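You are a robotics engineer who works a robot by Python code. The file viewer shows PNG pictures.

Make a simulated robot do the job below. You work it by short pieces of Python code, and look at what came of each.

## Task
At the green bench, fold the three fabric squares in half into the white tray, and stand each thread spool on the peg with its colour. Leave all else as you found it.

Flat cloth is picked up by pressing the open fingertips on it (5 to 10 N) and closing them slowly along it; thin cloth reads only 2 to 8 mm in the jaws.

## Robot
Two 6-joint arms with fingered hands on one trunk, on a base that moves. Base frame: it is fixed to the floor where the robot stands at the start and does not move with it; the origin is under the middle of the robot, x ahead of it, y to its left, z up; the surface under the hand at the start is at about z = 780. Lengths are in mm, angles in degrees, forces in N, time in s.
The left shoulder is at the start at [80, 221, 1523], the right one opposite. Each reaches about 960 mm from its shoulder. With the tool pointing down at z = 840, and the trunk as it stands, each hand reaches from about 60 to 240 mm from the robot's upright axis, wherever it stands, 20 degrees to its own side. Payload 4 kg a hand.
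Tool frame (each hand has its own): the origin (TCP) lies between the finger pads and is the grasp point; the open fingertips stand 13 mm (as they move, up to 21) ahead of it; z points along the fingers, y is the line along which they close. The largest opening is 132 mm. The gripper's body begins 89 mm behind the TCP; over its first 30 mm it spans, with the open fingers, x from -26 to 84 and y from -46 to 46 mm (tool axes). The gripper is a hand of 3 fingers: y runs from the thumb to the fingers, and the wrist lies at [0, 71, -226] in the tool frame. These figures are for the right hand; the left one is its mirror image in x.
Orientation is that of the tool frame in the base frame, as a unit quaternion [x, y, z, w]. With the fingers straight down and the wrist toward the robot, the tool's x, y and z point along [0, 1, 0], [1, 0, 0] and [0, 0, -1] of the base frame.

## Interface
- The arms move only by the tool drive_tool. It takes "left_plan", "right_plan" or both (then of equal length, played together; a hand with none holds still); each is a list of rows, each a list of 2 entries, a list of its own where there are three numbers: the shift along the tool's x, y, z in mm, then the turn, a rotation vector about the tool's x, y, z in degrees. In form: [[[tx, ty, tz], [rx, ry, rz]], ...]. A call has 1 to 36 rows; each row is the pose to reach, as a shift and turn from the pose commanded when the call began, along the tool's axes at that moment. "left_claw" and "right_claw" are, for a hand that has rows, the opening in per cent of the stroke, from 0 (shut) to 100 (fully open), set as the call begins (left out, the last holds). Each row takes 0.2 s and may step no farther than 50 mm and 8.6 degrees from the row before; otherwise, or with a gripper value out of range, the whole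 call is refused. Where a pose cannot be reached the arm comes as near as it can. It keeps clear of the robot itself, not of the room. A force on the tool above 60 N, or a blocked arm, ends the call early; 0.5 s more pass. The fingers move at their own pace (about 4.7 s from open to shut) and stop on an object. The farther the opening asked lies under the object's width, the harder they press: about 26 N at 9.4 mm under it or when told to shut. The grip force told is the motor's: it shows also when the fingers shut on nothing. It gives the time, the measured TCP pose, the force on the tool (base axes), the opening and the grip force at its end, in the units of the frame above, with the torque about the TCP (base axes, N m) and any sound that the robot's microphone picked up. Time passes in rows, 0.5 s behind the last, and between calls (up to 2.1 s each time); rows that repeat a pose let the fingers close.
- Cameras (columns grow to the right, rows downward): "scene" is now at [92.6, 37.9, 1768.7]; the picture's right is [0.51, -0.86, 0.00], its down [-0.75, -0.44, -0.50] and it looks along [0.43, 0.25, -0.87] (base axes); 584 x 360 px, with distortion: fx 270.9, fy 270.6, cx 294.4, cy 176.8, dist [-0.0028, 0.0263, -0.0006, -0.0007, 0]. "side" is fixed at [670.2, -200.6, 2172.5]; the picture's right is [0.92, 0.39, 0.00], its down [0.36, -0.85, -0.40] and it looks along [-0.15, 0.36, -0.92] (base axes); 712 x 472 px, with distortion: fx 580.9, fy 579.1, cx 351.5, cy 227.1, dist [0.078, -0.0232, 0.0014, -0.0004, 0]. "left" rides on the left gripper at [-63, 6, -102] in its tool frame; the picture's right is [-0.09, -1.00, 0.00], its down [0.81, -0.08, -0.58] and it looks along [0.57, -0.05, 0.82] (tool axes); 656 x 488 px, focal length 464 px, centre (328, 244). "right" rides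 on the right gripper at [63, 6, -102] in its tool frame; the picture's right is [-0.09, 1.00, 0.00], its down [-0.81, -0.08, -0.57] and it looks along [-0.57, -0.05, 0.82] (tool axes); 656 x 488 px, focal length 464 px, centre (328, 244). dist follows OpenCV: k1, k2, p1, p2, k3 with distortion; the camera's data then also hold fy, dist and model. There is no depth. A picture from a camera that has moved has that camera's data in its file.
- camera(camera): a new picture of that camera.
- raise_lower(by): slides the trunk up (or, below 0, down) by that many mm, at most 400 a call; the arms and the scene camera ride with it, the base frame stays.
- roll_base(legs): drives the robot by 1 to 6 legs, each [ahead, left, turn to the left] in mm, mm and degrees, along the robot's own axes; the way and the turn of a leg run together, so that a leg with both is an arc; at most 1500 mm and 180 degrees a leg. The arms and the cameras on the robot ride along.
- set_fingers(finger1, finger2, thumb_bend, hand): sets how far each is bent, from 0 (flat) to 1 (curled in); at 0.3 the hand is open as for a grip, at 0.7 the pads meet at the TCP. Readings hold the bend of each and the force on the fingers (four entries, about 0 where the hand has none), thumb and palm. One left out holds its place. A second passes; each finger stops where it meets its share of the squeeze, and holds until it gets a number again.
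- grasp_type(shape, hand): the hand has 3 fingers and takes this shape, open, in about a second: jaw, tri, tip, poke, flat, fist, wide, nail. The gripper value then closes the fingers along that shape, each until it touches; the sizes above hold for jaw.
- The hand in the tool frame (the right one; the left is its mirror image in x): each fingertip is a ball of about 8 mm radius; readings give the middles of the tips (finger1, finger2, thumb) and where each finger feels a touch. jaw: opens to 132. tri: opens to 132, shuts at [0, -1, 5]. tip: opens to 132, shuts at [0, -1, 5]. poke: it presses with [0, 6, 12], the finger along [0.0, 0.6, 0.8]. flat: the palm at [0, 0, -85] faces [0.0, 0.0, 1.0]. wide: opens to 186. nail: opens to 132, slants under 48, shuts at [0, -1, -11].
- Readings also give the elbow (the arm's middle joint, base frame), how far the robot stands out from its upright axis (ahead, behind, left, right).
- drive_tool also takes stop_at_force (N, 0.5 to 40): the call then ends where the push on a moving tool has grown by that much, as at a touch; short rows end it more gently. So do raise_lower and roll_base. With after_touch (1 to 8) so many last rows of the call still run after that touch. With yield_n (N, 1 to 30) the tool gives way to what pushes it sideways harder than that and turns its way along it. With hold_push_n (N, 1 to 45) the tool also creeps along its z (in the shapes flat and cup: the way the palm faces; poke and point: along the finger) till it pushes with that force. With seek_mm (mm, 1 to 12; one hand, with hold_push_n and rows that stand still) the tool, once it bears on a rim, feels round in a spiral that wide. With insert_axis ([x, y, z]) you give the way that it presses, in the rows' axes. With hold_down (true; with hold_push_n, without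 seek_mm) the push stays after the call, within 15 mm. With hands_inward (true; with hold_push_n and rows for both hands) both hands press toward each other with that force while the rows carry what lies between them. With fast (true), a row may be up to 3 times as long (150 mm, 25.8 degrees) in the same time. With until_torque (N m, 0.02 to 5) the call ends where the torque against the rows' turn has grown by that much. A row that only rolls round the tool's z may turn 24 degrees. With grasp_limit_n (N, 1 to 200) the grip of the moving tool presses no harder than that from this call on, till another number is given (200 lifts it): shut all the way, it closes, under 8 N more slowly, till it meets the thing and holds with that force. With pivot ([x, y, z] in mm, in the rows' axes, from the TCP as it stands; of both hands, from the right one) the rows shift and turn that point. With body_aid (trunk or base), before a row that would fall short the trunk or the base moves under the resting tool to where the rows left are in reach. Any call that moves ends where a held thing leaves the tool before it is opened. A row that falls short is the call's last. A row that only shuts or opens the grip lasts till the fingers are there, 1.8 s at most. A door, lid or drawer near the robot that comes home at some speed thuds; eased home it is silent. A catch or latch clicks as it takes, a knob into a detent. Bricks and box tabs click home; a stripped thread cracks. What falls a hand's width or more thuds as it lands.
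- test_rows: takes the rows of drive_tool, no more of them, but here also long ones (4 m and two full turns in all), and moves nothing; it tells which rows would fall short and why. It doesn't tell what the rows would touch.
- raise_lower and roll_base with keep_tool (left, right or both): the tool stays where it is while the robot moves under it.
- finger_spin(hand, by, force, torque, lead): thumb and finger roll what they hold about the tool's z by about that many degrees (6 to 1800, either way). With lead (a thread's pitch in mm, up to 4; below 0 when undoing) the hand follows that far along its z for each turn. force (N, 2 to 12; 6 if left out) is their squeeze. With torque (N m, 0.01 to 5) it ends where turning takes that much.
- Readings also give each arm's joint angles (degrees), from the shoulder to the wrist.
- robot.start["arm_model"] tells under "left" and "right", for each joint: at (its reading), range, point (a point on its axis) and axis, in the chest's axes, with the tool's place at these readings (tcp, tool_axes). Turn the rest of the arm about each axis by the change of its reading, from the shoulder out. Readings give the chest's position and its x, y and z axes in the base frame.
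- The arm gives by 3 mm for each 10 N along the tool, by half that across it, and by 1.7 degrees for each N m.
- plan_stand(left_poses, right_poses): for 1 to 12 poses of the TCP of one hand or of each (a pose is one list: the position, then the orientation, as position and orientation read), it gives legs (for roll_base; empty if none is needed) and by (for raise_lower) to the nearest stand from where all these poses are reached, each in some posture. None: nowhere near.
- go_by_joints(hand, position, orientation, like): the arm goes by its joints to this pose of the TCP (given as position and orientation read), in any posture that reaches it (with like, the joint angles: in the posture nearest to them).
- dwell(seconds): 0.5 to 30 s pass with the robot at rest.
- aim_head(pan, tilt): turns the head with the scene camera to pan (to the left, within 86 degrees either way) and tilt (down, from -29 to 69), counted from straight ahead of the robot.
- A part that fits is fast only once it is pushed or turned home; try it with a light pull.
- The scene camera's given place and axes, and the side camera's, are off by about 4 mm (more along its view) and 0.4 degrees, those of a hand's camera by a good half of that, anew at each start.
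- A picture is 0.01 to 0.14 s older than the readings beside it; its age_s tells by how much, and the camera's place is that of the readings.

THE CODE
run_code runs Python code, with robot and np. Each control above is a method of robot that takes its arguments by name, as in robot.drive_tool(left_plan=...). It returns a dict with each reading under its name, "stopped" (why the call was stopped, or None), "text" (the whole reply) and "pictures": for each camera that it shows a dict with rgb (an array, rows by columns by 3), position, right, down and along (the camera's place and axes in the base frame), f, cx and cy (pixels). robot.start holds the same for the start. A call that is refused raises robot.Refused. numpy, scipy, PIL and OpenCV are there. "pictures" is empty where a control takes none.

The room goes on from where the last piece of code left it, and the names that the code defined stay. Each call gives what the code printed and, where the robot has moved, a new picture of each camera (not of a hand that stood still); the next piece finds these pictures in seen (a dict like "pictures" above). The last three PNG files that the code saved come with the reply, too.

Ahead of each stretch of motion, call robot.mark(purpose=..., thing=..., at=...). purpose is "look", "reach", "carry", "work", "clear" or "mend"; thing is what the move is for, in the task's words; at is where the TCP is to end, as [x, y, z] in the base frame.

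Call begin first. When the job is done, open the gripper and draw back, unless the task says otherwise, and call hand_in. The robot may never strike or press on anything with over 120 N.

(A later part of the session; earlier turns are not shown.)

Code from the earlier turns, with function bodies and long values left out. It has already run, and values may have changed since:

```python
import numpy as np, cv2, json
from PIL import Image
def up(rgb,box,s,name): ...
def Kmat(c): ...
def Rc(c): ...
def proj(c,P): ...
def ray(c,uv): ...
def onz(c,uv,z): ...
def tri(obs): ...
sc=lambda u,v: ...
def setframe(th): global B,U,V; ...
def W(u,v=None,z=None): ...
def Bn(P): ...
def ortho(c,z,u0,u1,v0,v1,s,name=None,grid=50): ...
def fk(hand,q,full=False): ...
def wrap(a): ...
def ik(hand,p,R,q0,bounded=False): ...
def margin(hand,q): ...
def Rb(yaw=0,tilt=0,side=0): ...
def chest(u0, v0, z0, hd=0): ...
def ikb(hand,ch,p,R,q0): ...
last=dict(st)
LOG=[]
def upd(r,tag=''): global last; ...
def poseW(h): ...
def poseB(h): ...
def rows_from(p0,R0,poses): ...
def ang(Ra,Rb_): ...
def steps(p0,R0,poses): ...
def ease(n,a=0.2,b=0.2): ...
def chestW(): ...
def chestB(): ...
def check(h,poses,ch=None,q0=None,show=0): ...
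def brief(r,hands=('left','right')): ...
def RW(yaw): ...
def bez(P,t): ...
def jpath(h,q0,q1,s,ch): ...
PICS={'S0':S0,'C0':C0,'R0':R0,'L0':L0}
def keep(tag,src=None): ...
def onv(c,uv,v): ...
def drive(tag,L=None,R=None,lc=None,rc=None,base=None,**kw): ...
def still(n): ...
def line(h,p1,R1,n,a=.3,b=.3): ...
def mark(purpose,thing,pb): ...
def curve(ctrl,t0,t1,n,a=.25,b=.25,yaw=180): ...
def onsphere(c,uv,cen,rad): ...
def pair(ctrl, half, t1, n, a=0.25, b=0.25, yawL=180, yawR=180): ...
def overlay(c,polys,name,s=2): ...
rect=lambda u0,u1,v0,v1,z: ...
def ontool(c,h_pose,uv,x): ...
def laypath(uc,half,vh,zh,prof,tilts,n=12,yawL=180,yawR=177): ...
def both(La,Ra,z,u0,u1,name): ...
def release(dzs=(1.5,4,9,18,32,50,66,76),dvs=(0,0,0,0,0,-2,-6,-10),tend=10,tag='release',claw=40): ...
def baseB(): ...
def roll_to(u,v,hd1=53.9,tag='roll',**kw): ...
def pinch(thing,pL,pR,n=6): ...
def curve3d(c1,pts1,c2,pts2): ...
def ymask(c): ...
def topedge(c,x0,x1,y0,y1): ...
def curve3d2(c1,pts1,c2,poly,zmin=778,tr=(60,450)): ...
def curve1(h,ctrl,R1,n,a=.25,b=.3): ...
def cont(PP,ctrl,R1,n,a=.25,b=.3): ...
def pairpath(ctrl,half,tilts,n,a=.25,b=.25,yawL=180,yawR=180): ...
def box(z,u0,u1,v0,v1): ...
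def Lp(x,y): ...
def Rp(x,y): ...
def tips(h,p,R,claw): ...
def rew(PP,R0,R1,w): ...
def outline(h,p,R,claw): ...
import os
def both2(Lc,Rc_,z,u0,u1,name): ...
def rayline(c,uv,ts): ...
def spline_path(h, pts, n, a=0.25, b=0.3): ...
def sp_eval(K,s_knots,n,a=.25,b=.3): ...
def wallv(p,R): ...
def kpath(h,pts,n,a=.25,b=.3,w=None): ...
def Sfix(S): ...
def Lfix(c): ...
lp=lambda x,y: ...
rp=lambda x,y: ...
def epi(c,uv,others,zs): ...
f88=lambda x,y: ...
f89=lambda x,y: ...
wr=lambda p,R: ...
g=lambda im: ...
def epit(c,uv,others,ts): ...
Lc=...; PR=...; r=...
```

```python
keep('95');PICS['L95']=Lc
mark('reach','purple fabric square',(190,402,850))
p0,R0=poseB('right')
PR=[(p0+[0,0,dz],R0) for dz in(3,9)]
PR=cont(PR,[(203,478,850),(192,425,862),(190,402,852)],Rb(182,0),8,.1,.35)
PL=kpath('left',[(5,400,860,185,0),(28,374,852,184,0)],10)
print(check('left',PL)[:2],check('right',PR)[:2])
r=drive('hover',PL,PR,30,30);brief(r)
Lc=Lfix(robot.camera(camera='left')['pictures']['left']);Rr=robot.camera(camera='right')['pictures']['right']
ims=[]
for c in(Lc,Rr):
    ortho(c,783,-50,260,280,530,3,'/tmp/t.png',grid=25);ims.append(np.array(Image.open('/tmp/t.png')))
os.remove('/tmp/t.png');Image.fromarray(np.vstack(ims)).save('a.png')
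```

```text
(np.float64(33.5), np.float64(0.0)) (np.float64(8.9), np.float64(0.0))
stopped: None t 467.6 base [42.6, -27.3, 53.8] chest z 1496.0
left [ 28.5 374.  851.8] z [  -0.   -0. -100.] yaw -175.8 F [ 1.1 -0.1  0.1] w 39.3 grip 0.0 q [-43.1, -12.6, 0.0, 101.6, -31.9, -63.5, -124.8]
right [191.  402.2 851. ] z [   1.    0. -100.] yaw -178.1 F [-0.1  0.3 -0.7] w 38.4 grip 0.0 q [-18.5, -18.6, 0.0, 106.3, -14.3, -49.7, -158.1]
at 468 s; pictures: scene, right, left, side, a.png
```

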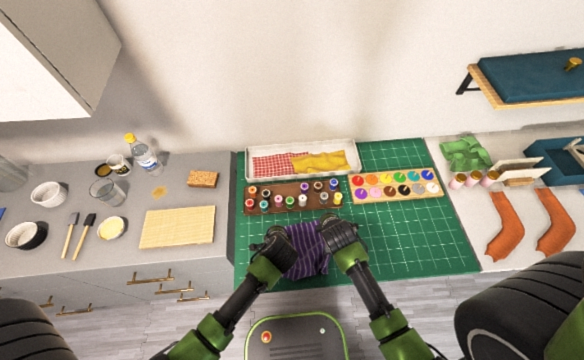

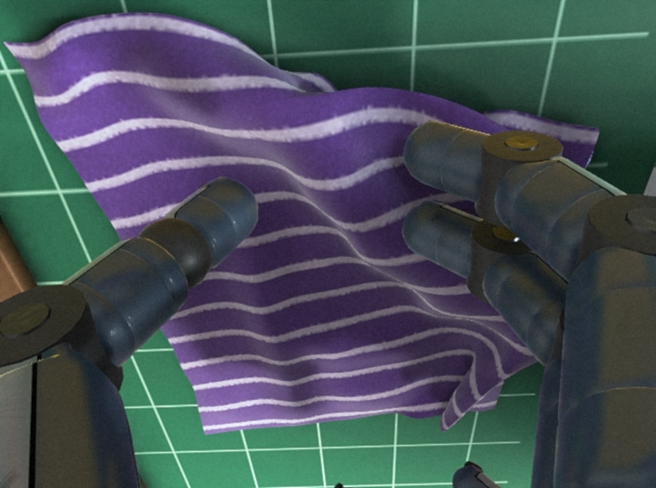

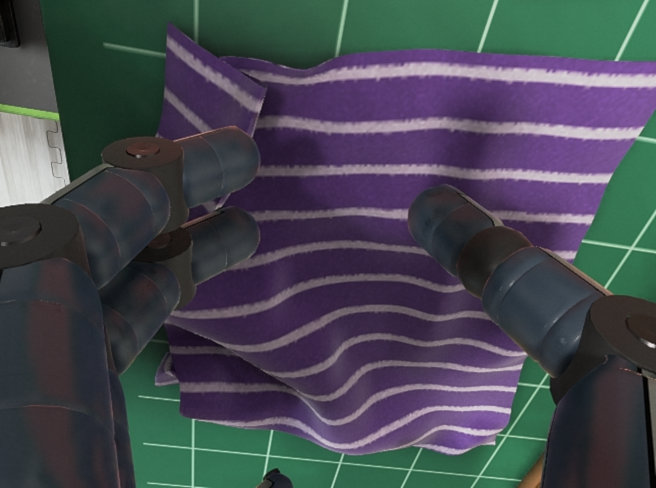

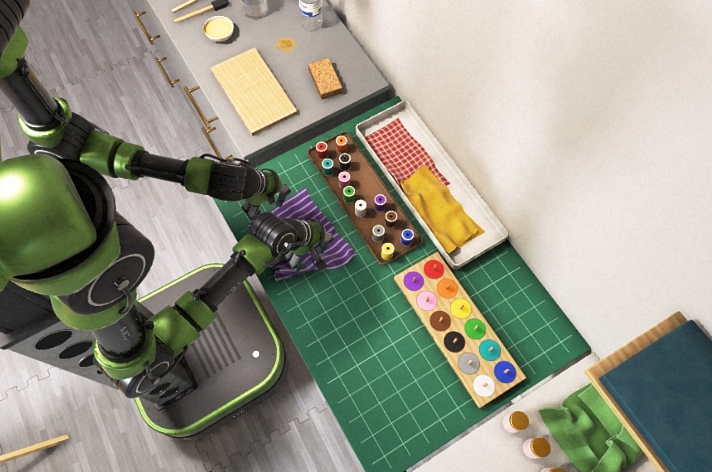

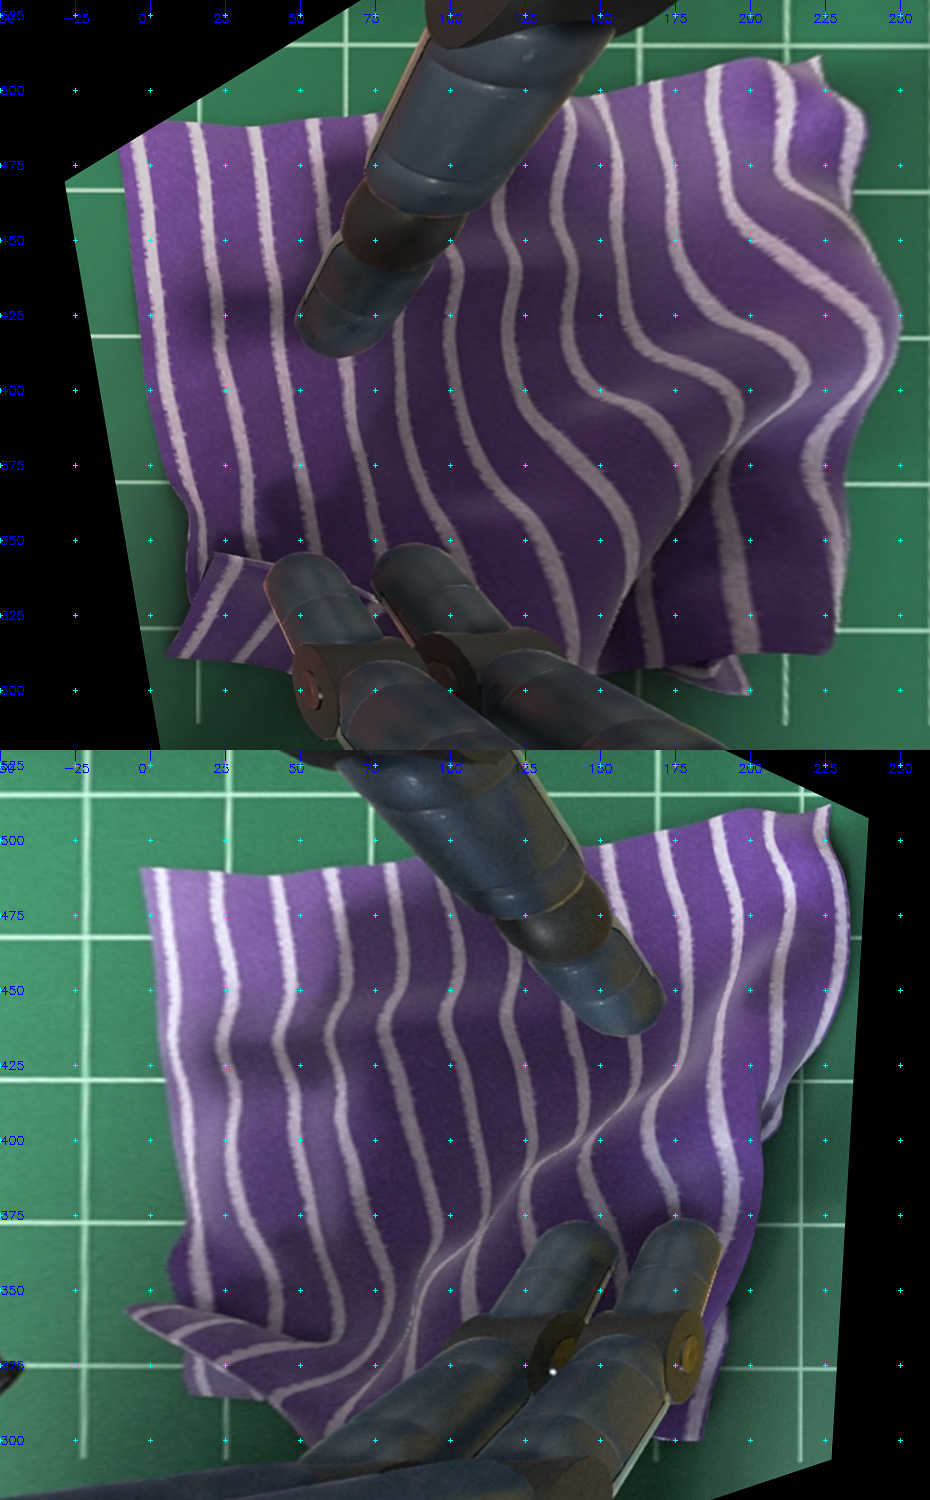

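```python
keep('96')
mark('reach','purple fabric square',(196,461,794))
PL=kpath('left',[(25,425,835,185,0),(23,443,812,185,-.4),(23,443.5,797,185,-.4)],9,.25,.4)
PR=kpath('right',[(194,448,838,183,0),(196,461,814,183,-.4),(196,461.5,797,183,-.4)],9,.25,.4)
print(check('left',PL)[:2],check('right',PR)[:2])
r=drive('down',PL,PR,38,38);brief(r)
if not r['stopped']:
    r=upd(robot.drive_tool(left_plan=still(3),right_plan=still(3),hold_push_n=7),'press');brief(r)
    if not r['stopped'] and min(r['left_force'][2],r['right_force'][2])>3:
        mark('work','purple fabric square',(196,461,793))
        r=upd(robot.drive_tool(left_plan=still(11),right_plan=still(11),left_claw=0,right_claw=0,hold_push_n=7),'pinch');brief(r)
        print(r['left_fingertips'],r['right_fingertips'])
```

```text
(np.float64(42.3), np.float64(0.0)) (np.float64(7.4), np.float64(0.0))
stopped: None t 470.2 base [42.6, -27.3, 53.8] chest z 1496.0
left [ 23.6 443.4 797.6] z [   0.   -0. -100.] yaw -175.3 F [ 0.1 -0.4 -0.1] w 49.5 grip 0.1 q [-34.6, -3.4, 0.0, 83.6, -31.0, -51.6, -127.3]
right [195.3 461.1 796.9] z [  -1.   -1. -100.] yaw -177.1 F [-0.3 -0.4  0.2] w 48.9 grip 0.0 q [-13.6, -8.4, 0.0, 88.6, -9.8, -41.5, -164.3]
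stopped: None t 471.5 base [42.6, -27.3, 53.8] chest z 1496.2
left [ 22.7 443.2 794.5] z [   0.   -0. -100.] yaw -175.3 F [-2.2 -0.7 10.9] w 50.4 grip 0.1 q [-34.4, -3.1, 0.0, 82.6, -31.2, -51.1, -127.1]
right [195.2 461.1 794.5] z [  -0.   -1. -100.] yaw -177.1 F [ 1.1 -2.   7.7] w 50.4 grip 0.1 q [-13.6, -8.2, 0.0, 87.8, -10.1, -40.8, -164.0]
stopped: None t 476.8 base [42.6, -27.3, 53.8] chest z 1496.0
left [ 22.9 443.  793. ] z [   1.   -0. -100.] yaw -175.4 F [-0.9 -0.6  5.8] w 8.1 grip 25.7 q [-34.5, -3.2, 0.0, 82.5, -31.3, -50.7, -126.8]
right [194.9 460.9 792.7] z [  -0.   -1. -100.] yaw -177.1 F [ 0.6 -2.2  8.4] w 12.3 grip 26.2 q [-13.6, -8.1, 0.0, 87.4, -10.1, -40.7, -163.9]
[[-12.2, 4.3, 0.2], [12.4, 1.1, 3.9], [0.1, -9.4, 1.0]] [[12.2, 13.4, 3.6], [-11.9, 10.9, 4.4], [-0.5, -2.4, -2.1]]
at 477 s; pictures: scene, right, left, side
```

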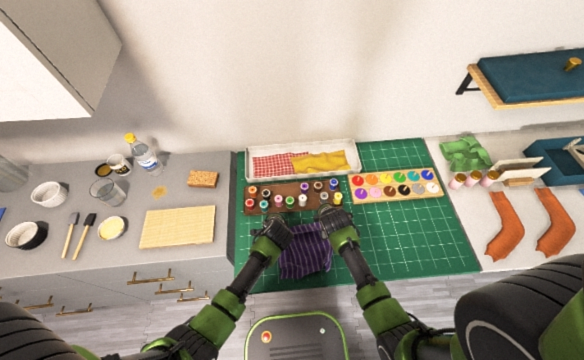

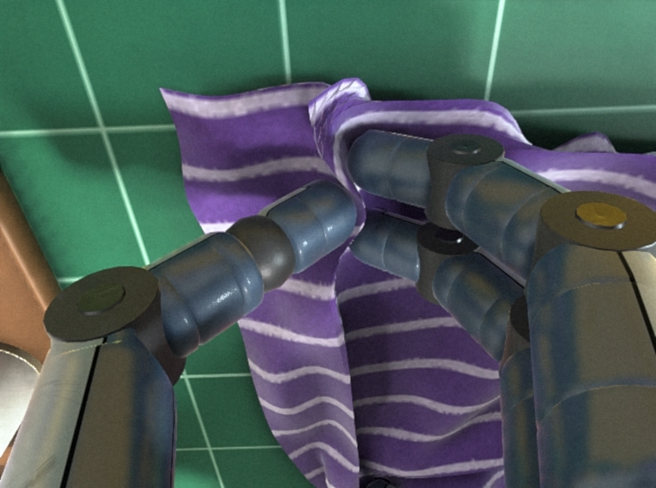

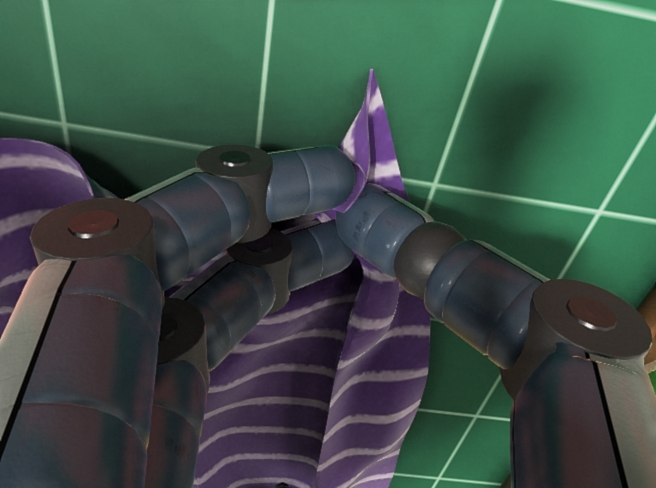

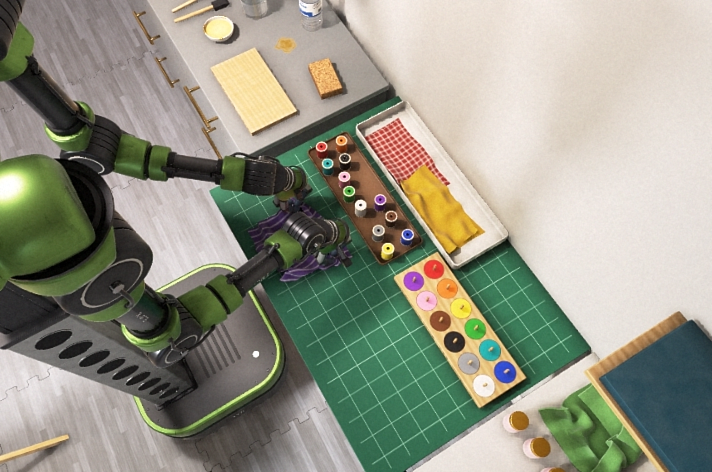

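```python
keep('97')
mark('mend','purple fabric square',(142,340,1010))
PL=kpath('left',[(18,435,840,184,0),(-10,385,950,183,0),(-38,340,1030,182,0)],15,.4,.3)
PR=kpath('right',[(192,452,838,182,0),(168,392,940,180,0),(142,340,1012,179,0)],15,.4,.3)
cl=check('left',PL);cr=check('right',PR);print(cl[:2],cr[:2],[int(np.linalg.norm(a[0]-b[0])) for a,b in zip(PL,PR)])
if min(cr[0],cl[0])>2 and max(cr[1],cl[1])<2:
    r=drive('lift',PL,PR);brief(r);print(r['left_fingertips'],r['right_fingertips'])
```

```text
(np.float64(9.3), np.float64(0.0)) (np.float64(9.8), np.float64(0.0)) [173, 173, 174, 174, 175, 176, 177, 177, 178, 178, 179, 180, 180, 180, 180]
stopped: None t 480.3 base [42.6, -27.3, 53.8] chest z 1496.0
left [ -36.1  339.1 1028.1] z [  -0.   -0. -100.] yaw -177.8 F [ 6.3 -0.8 -0.6] w 5.1 grip 25.7 q [-36.7, -20.5, 0.0, 137.7, -23.8, -84.7, -145.9]
right [ 142.3  339.5 1009.4] z [  -1.    0. -100.] yaw 179.4 F [-6.2  0.7 -0.7] w 10.8 grip 26.6 q [-35.8, -22.2, 0.0, 135.5, -22.6, -79.7, -146.3]
[[-12.2, 4.3, 0.2], [12.8, 0.6, 4.7], [0.2, -8.8, 0.9]] [[12.2, 11.9, 4.6], [-11.9, 12.1, 4.4], [-0.4, -3.3, -0.7]]
at 480 s; pictures: scene, right, left, side
```

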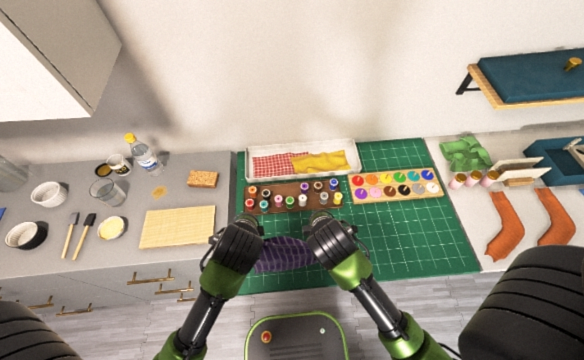

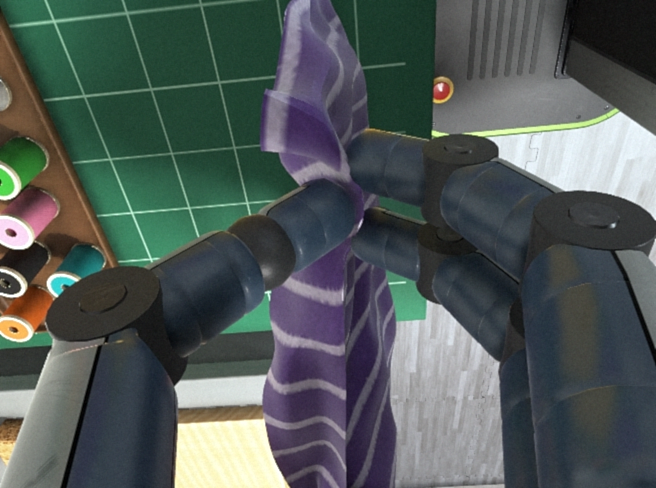

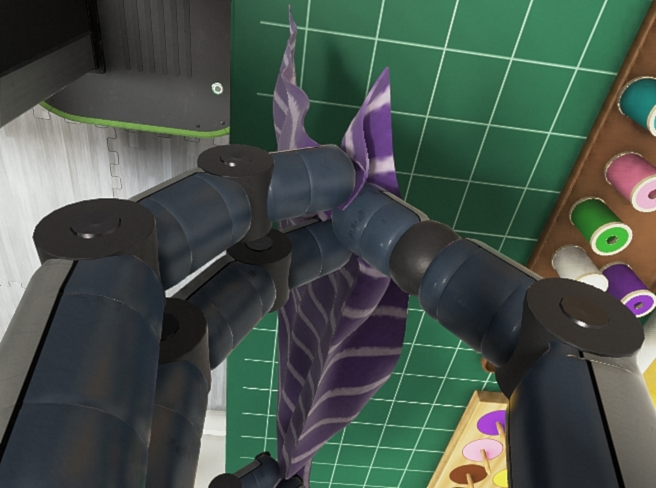

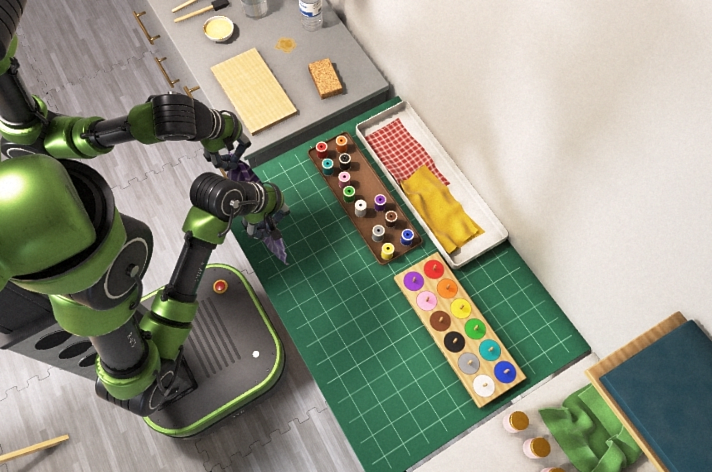

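```python
keep('98')
S2=Sfix(seen['side'])
print(Bn(tri([(seen['right'],(298,-2)),(S2,(287,261))])[0]))
mark('mend','purple fabric square',(138,440,846))
PL=kpath('left',[(-35,305,1000,182,0),(-35,290,962,182,2),(-35,340,928,182,10),(-35,400,884,182,20),(-35,450,848,182,28)],19,.15,.3)
PR=kpath('right',[(139,305,986,179,0),(139,290,950,179,2),(139,336,920,179,10),(139,393,880,179,20),(139,441,848,179,28)],19,.15,.3)
cl=check('left',PL);cr=check('right',PR);print(cl[:2],cr[:2],[int(np.linalg.norm(a[0]-b[0])) for a,b in zip(PL,PR)])
if min(cr[0],cl[0])>2 and max(cr[1],cl[1])<2:
    r=drive('lay',PL,PR);brief(r)
    Cx=robot.camera(camera='scene')['pictures']['scene'];Sx=robot.camera(camera='side')['pictures']['side']
    ortho(Cx,783,-130,250,240,560,2.5,'a.png');ortho(Sfix(Sx),783,-130,250,240,560,2.5,'b.png')
```

```text
[172.3 350.1 843.5]
(np.float64(9.4), np.float64(0.0)) (np.float64(11.9), np.float64(0.0)) [178, 176, 174, 174, 174, 174, 174, 174, 174, 174, 174, 174, 174, 174, 174, 174, 174, 174, 174]
stopped: None t 485.2 base [42.6, -27.3, 53.8] chest z 1496.0
left [-35.9 451.2 849.4] z [  0.  47. -88.] yaw -178.1 F [ 2.4 -0.7 -1.3] w 4.5 grip 26.5 q [-34.6, -19.2, 0.0, 96.3, -70.1, -35.3, -97.8]
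right [139.9 440.7 847.8] z [  1.  47. -88.] yaw 178.8 F [-4.6 -0.6 -0.1] w 10.8 grip 25.6 q [-36.2, -20.2, 0.0, 96.8, -70.7, -36.4, -97.3]
at 485 s; pictures: scene, right, left, side, a.png, b.png
```

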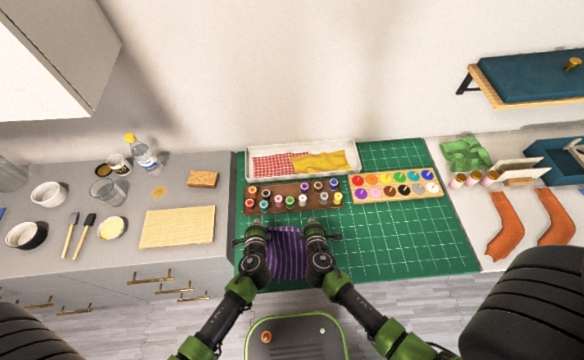

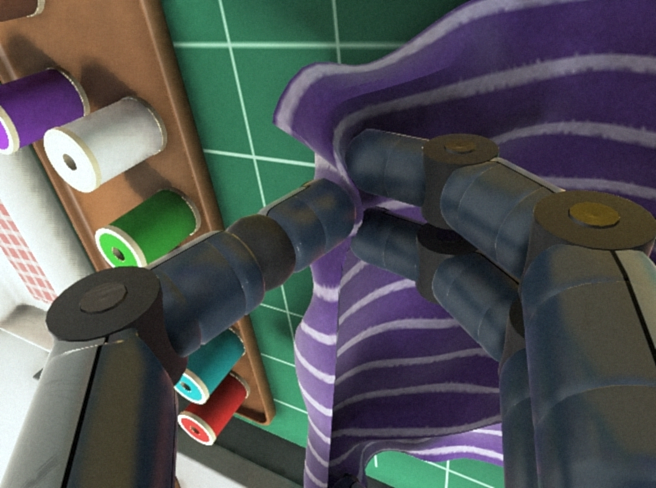

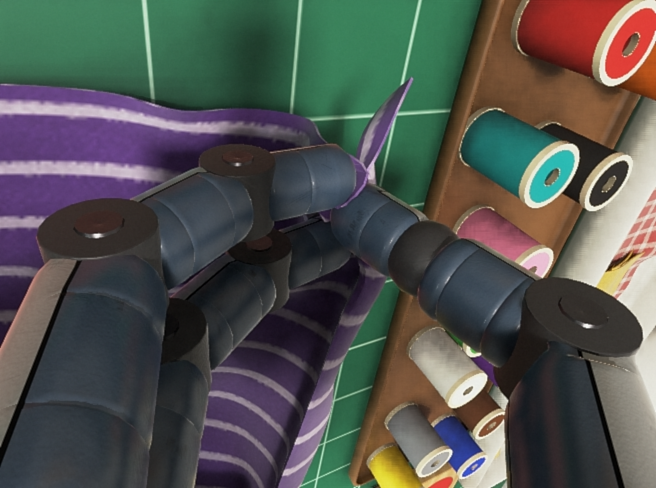

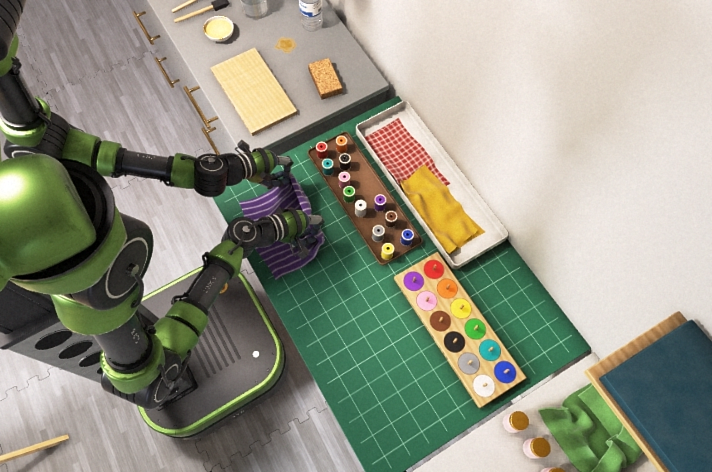

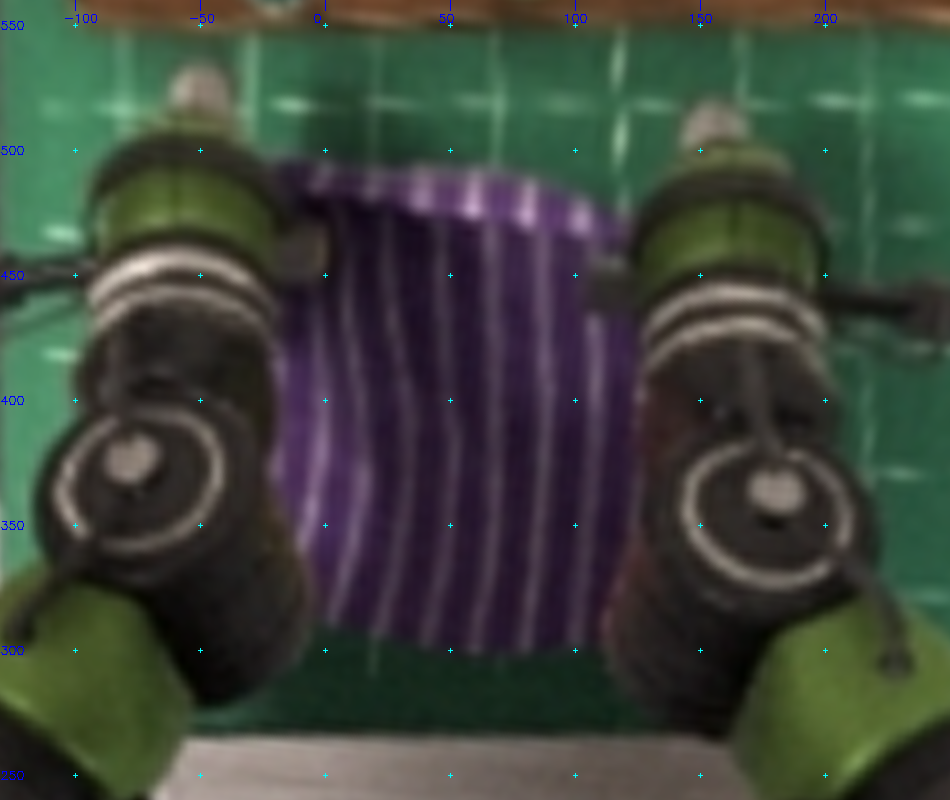

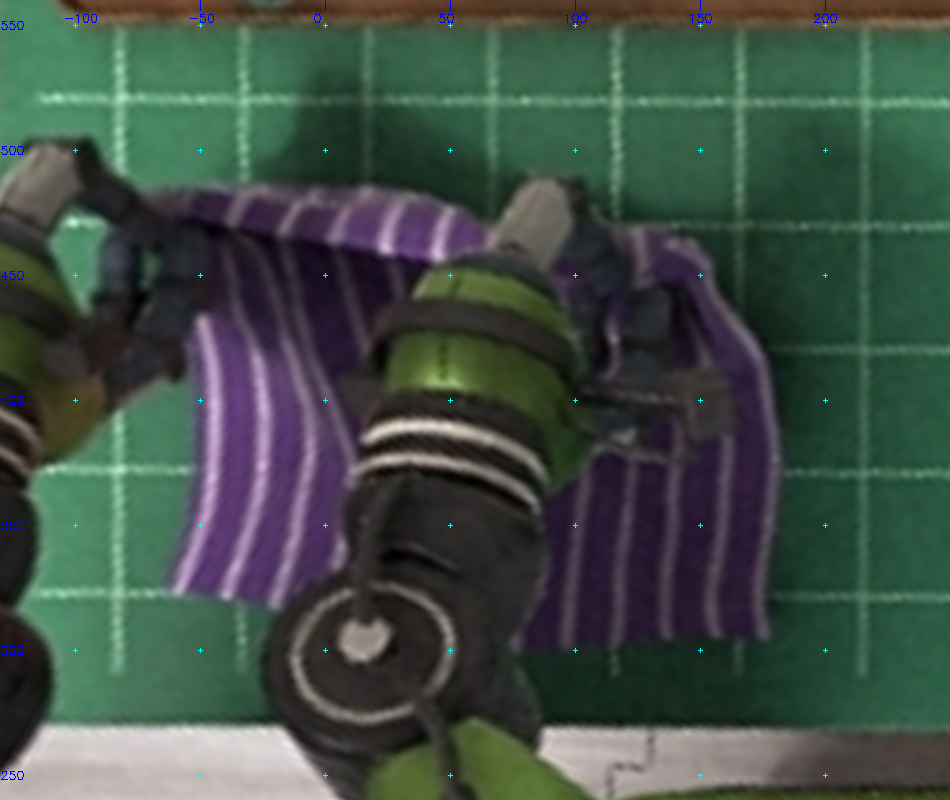

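```python
keep('99')
mark('clear','purple fabric square',(146,432,872))
PP={}
for h,yw,du in(('left',182,2),('right',179,-2)):
    p0,R0=poseB(h)
    P=[(p0+[du*min(1,i/1.5),dv,dz],R0) for i,(dv,dz) in enumerate(((3,0),(6,1),(8,3),(9,8),(8,15)))]
    PP[h]=cont(P,[(p0[0]+du,p0[1]+5,878),((-32,445,874) if h=='left' else (146,432,874))],Rb(yw,0),7,.2,.35)
r=drive('release',PP['left'],PP['right'],50,50);brief(r)
Lc=Lfix(robot.camera(camera='left')['pictures']['left']);Rr=robot.camera(camera='right')['pictures']['right']
ims=[]
for c in(Lc,Rr):
    ortho(c,782,-100,220,280,590,2.5,'/tmp/t.png',grid=25);ims.append(np.array(Image.open('/tmp/t.png')))
os.remove('/tmp/t.png');Image.fromarray(np.hstack(ims)).save('a.png')
Cx=robot.camera(camera='scene')['pictures']['scene'];Sx=robot.camera(camera='side')['pictures']['side']
ortho(Cx,783,-130,250,260,600,2.5,'b.png');ortho(Sfix(Sx),783,-130,250,260,600,2.5,'c.png');
```

```text
stopped: None t 488.2 base [42.6, -27.3, 53.8] chest z 1496.0
left [-32.9 445.1 872.3] z [   0.    0. -100.] yaw -177.8 F [ 0.1 -0.6  0.1] w 66.3 grip 0.1 q [-25.9, -9.8, 0.0, 102.5, -21.2, -57.7, -146.1]
right [147.2 431.7 873.2] z [  -0.    0. -100.] yaw 179.1 F [-0.8  0.4 -0.1] w 66.3 grip 0.1 q [-25.0, -12.3, 0.0, 104.9, -19.6, -57.0, -148.7]
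at 488 s; pictures: scene, right, left, side, a.png, b.png, c.png
```

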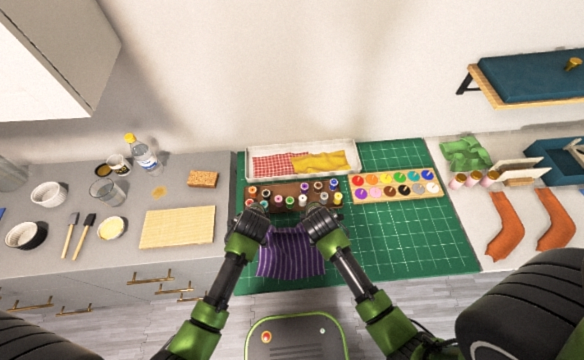

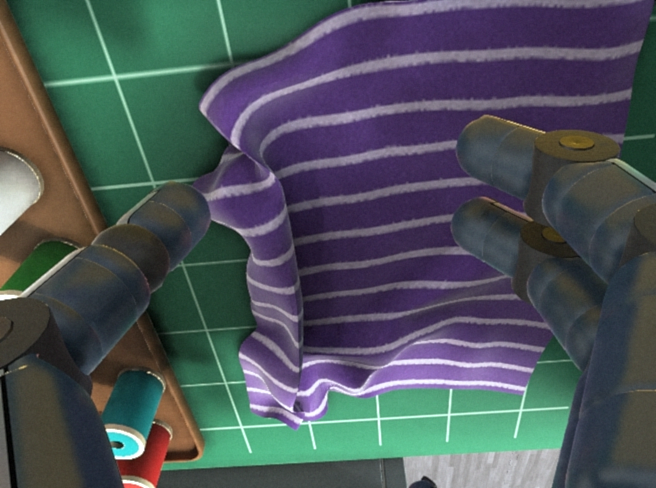

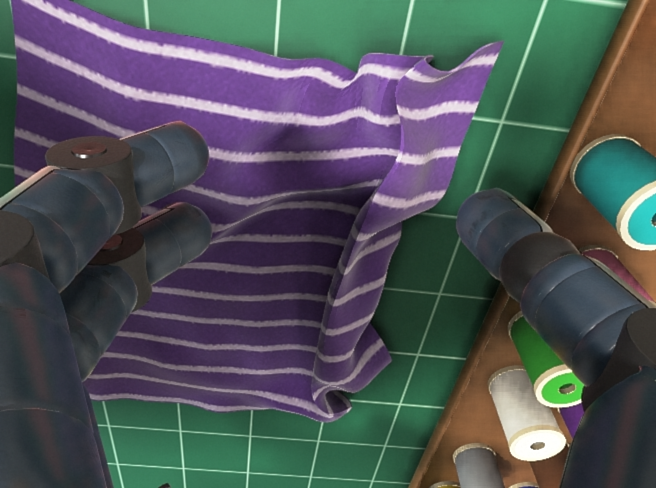

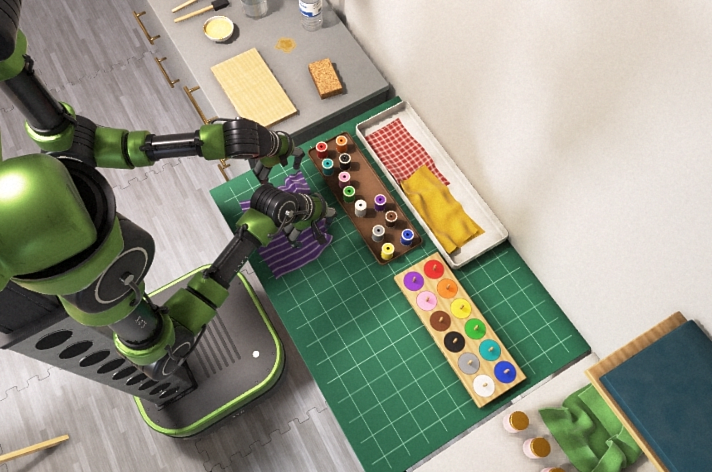

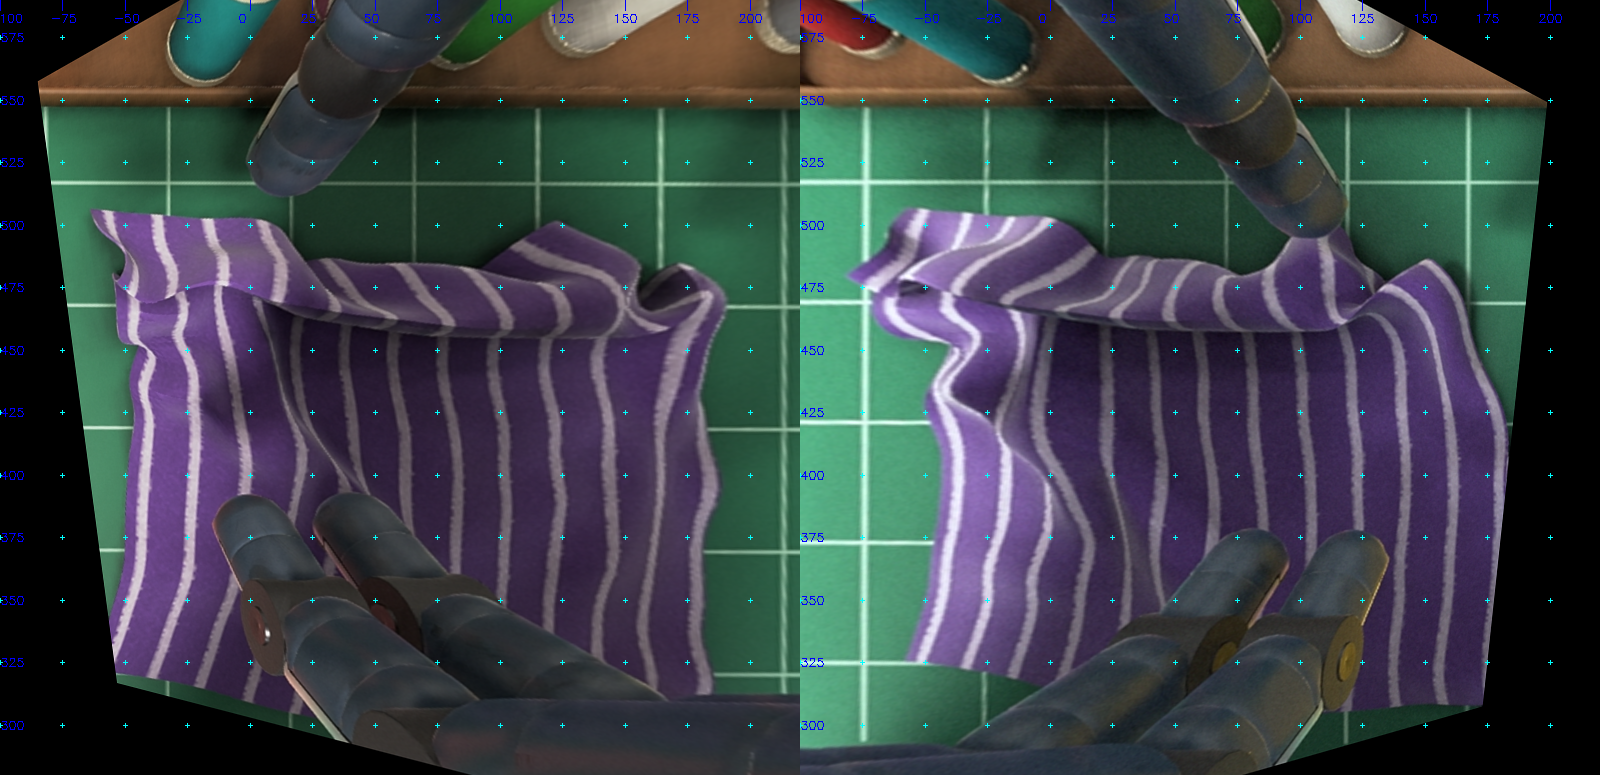

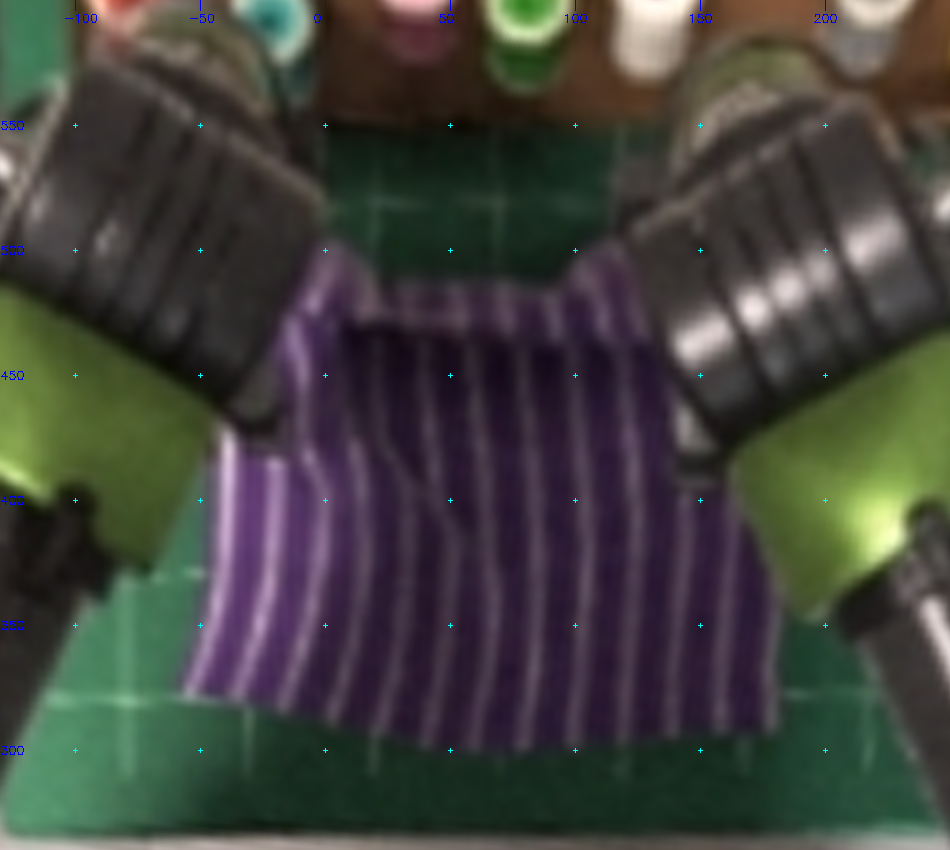

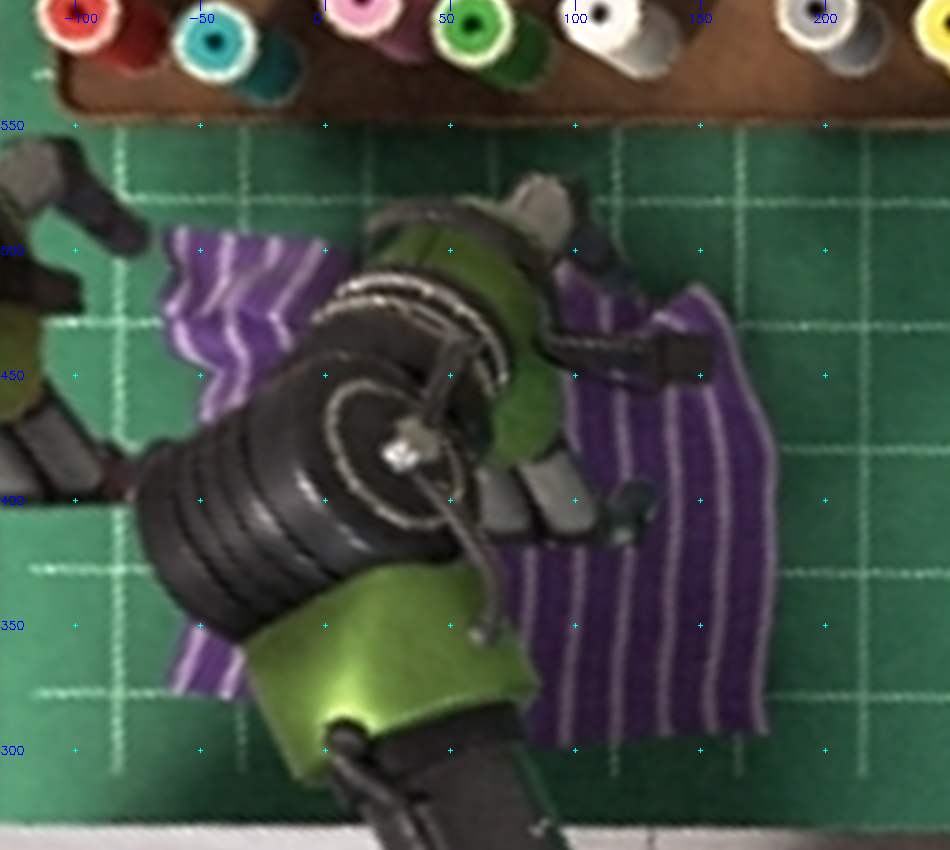

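```python
keep('100')
mark('reach','purple fabric square',(154,434,794))
PL=kpath('left',[(-22,412,830,182,0),(-20,404,804,182,-.4),(-20,416,799,182,-.4),(-20,440,798.6,182,-.4),(-20,446,797,182,-.4)],13,.2,.3,w=[50,28,18,26,10])
PR=kpath('right',[(152,400,830,180,0),(154,392,804,180,-.4),(154,404,799,180,-.4),(154,428,798.6,180,-.4),(154,434,797,180,-.4)],13,.2,.3,w=[50,28,18,26,10])
print(check('left',PL)[:2],check('right',PR)[:2])
r=drive('down',PL,PR,62,62);brief(r)
Cx=robot.camera(camera='scene')['pictures']['scene'];Sx=robot.camera(camera='side')['pictures']['side']
ortho(Cx,783,-130,250,260,600,2.5,'b.png');ortho(Sfix(Sx),783,-130,250,260,600,2.5,'c.png');
```

```text
(np.float64(25.8), np.float64(0.0)) (np.float64(22.7), np.float64(0.0))
stopped: None t 491.1 base [42.6, -27.3, 53.8] chest z 1496.0
left [-20.2 445.9 796.8] z [  -0.   -1. -100.] yaw -177.8 F [ 0.6 -0.6  0.1] w 82.2 grip 0.0 q [-27.7, -6.5, 0.0, 86.7, -25.8, -47.5, -138.1]
right [154.5 433.6 796.6] z [  -0.   -1. -100.] yaw 180.0 F [ 0.1 -0.9 -0.4] w 82.2 grip 0.0 q [-23.2, -10.1, 0.0, 90.1, -20.8, -44.8, -146.7]
at 491 s; pictures: scene, right, left, side, b.png, c.png
```

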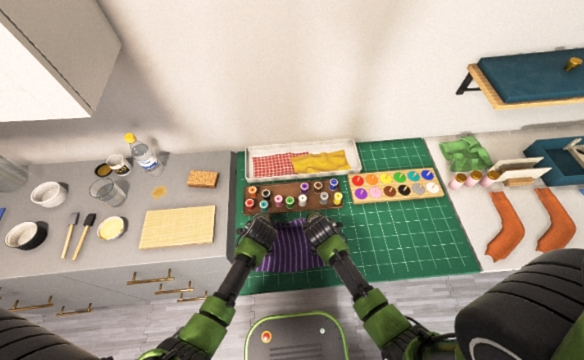

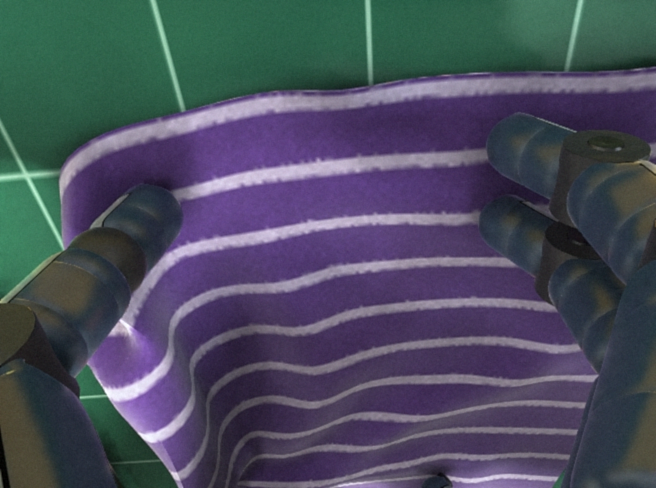

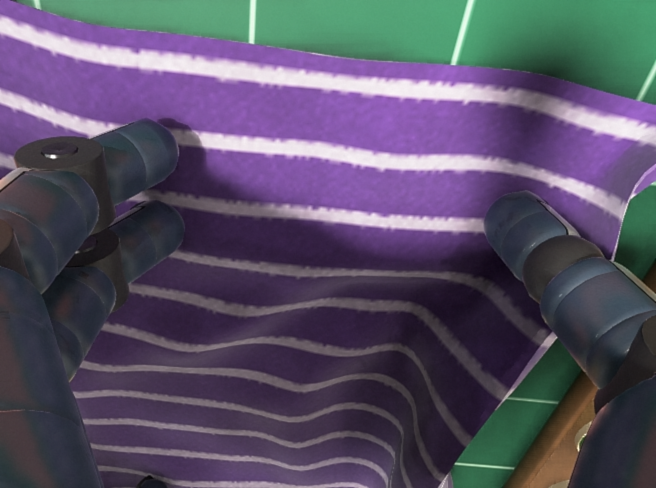

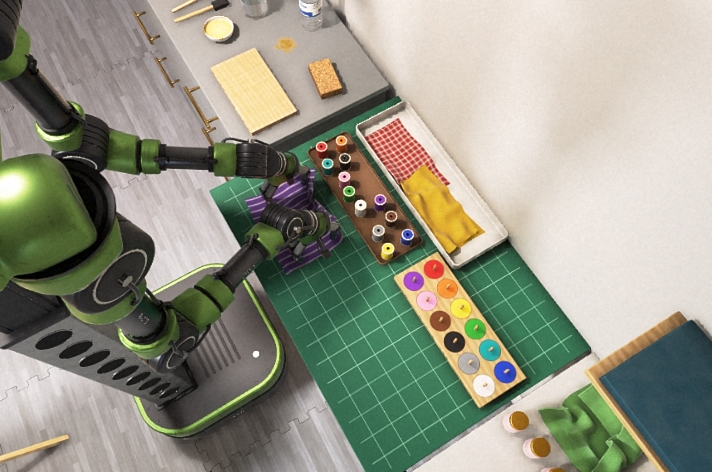

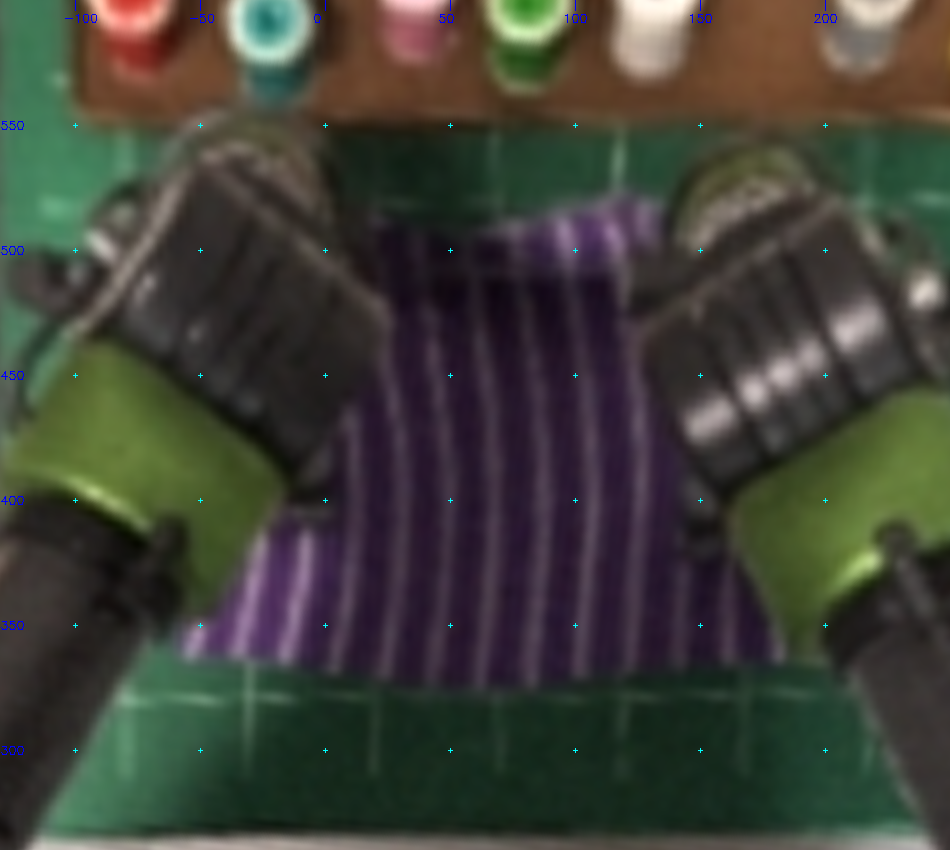

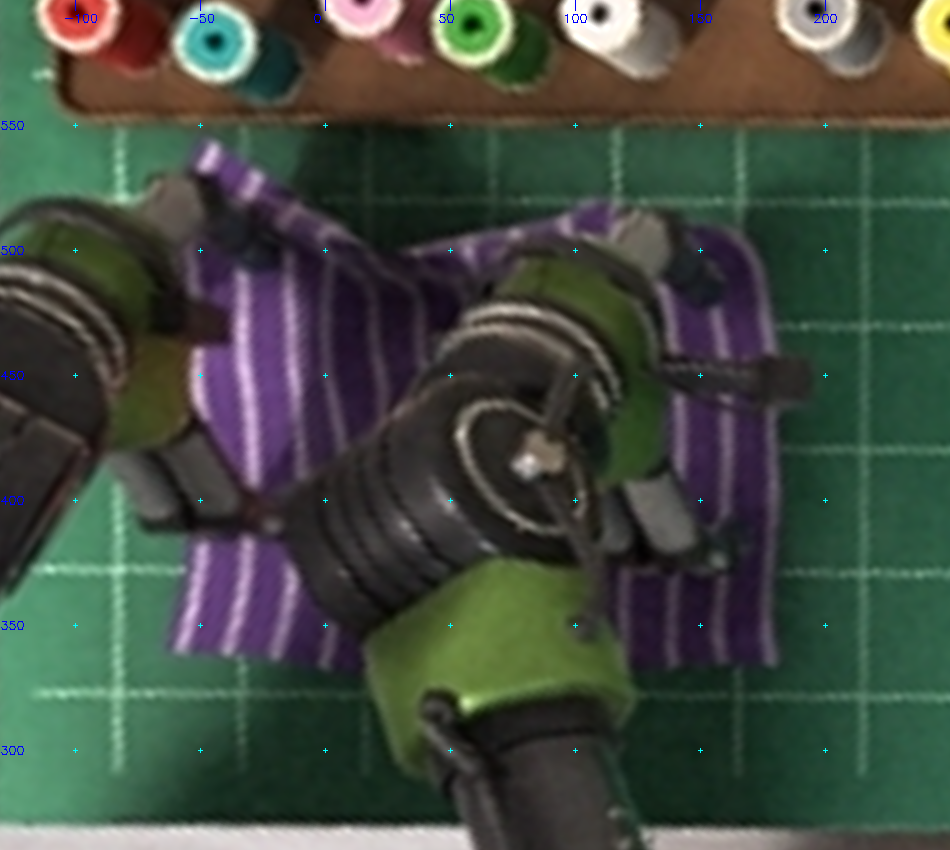

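```python
P_={c:robot.camera(camera=c)['pictures'][c] for c in('scene','side','left','right')}
Image.fromarray(np.hstack([P_['left']['rgb'],P_['right']['rgb']])).save('/tmp/a_hands.png')
ortho(Sfix(P_['side']),783,-160,420,270,880,2,'/tmp/b_side.png',grid=50)
ortho(P_['scene'],783,-160,420,270,880,2,'/tmp/c_scene.png',grid=50)
brief(last)
```

```text
stopped: None t 491.1 base [42.6, -27.3, 53.8] chest z 1496.0
left [-20.2 445.9 796.8] z [  -0.   -1. -100.] yaw -177.8 F [ 0.6 -0.6  0.1] w 82.2 grip 0.0 q [-27.7, -6.5, 0.0, 86.7, -25.8, -47.5, -138.1]
right [154.5 433.6 796.6] z [  -0.   -1. -100.] yaw 180.0 F [ 0.1 -0.9 -0.4] w 82.2 grip 0.0 q [-23.2, -10.1, 0.0, 90.1, -20.8, -44.8, -146.7]
at 491 s; pictures: a_hands.png, b_side.png, c_scene.png
```

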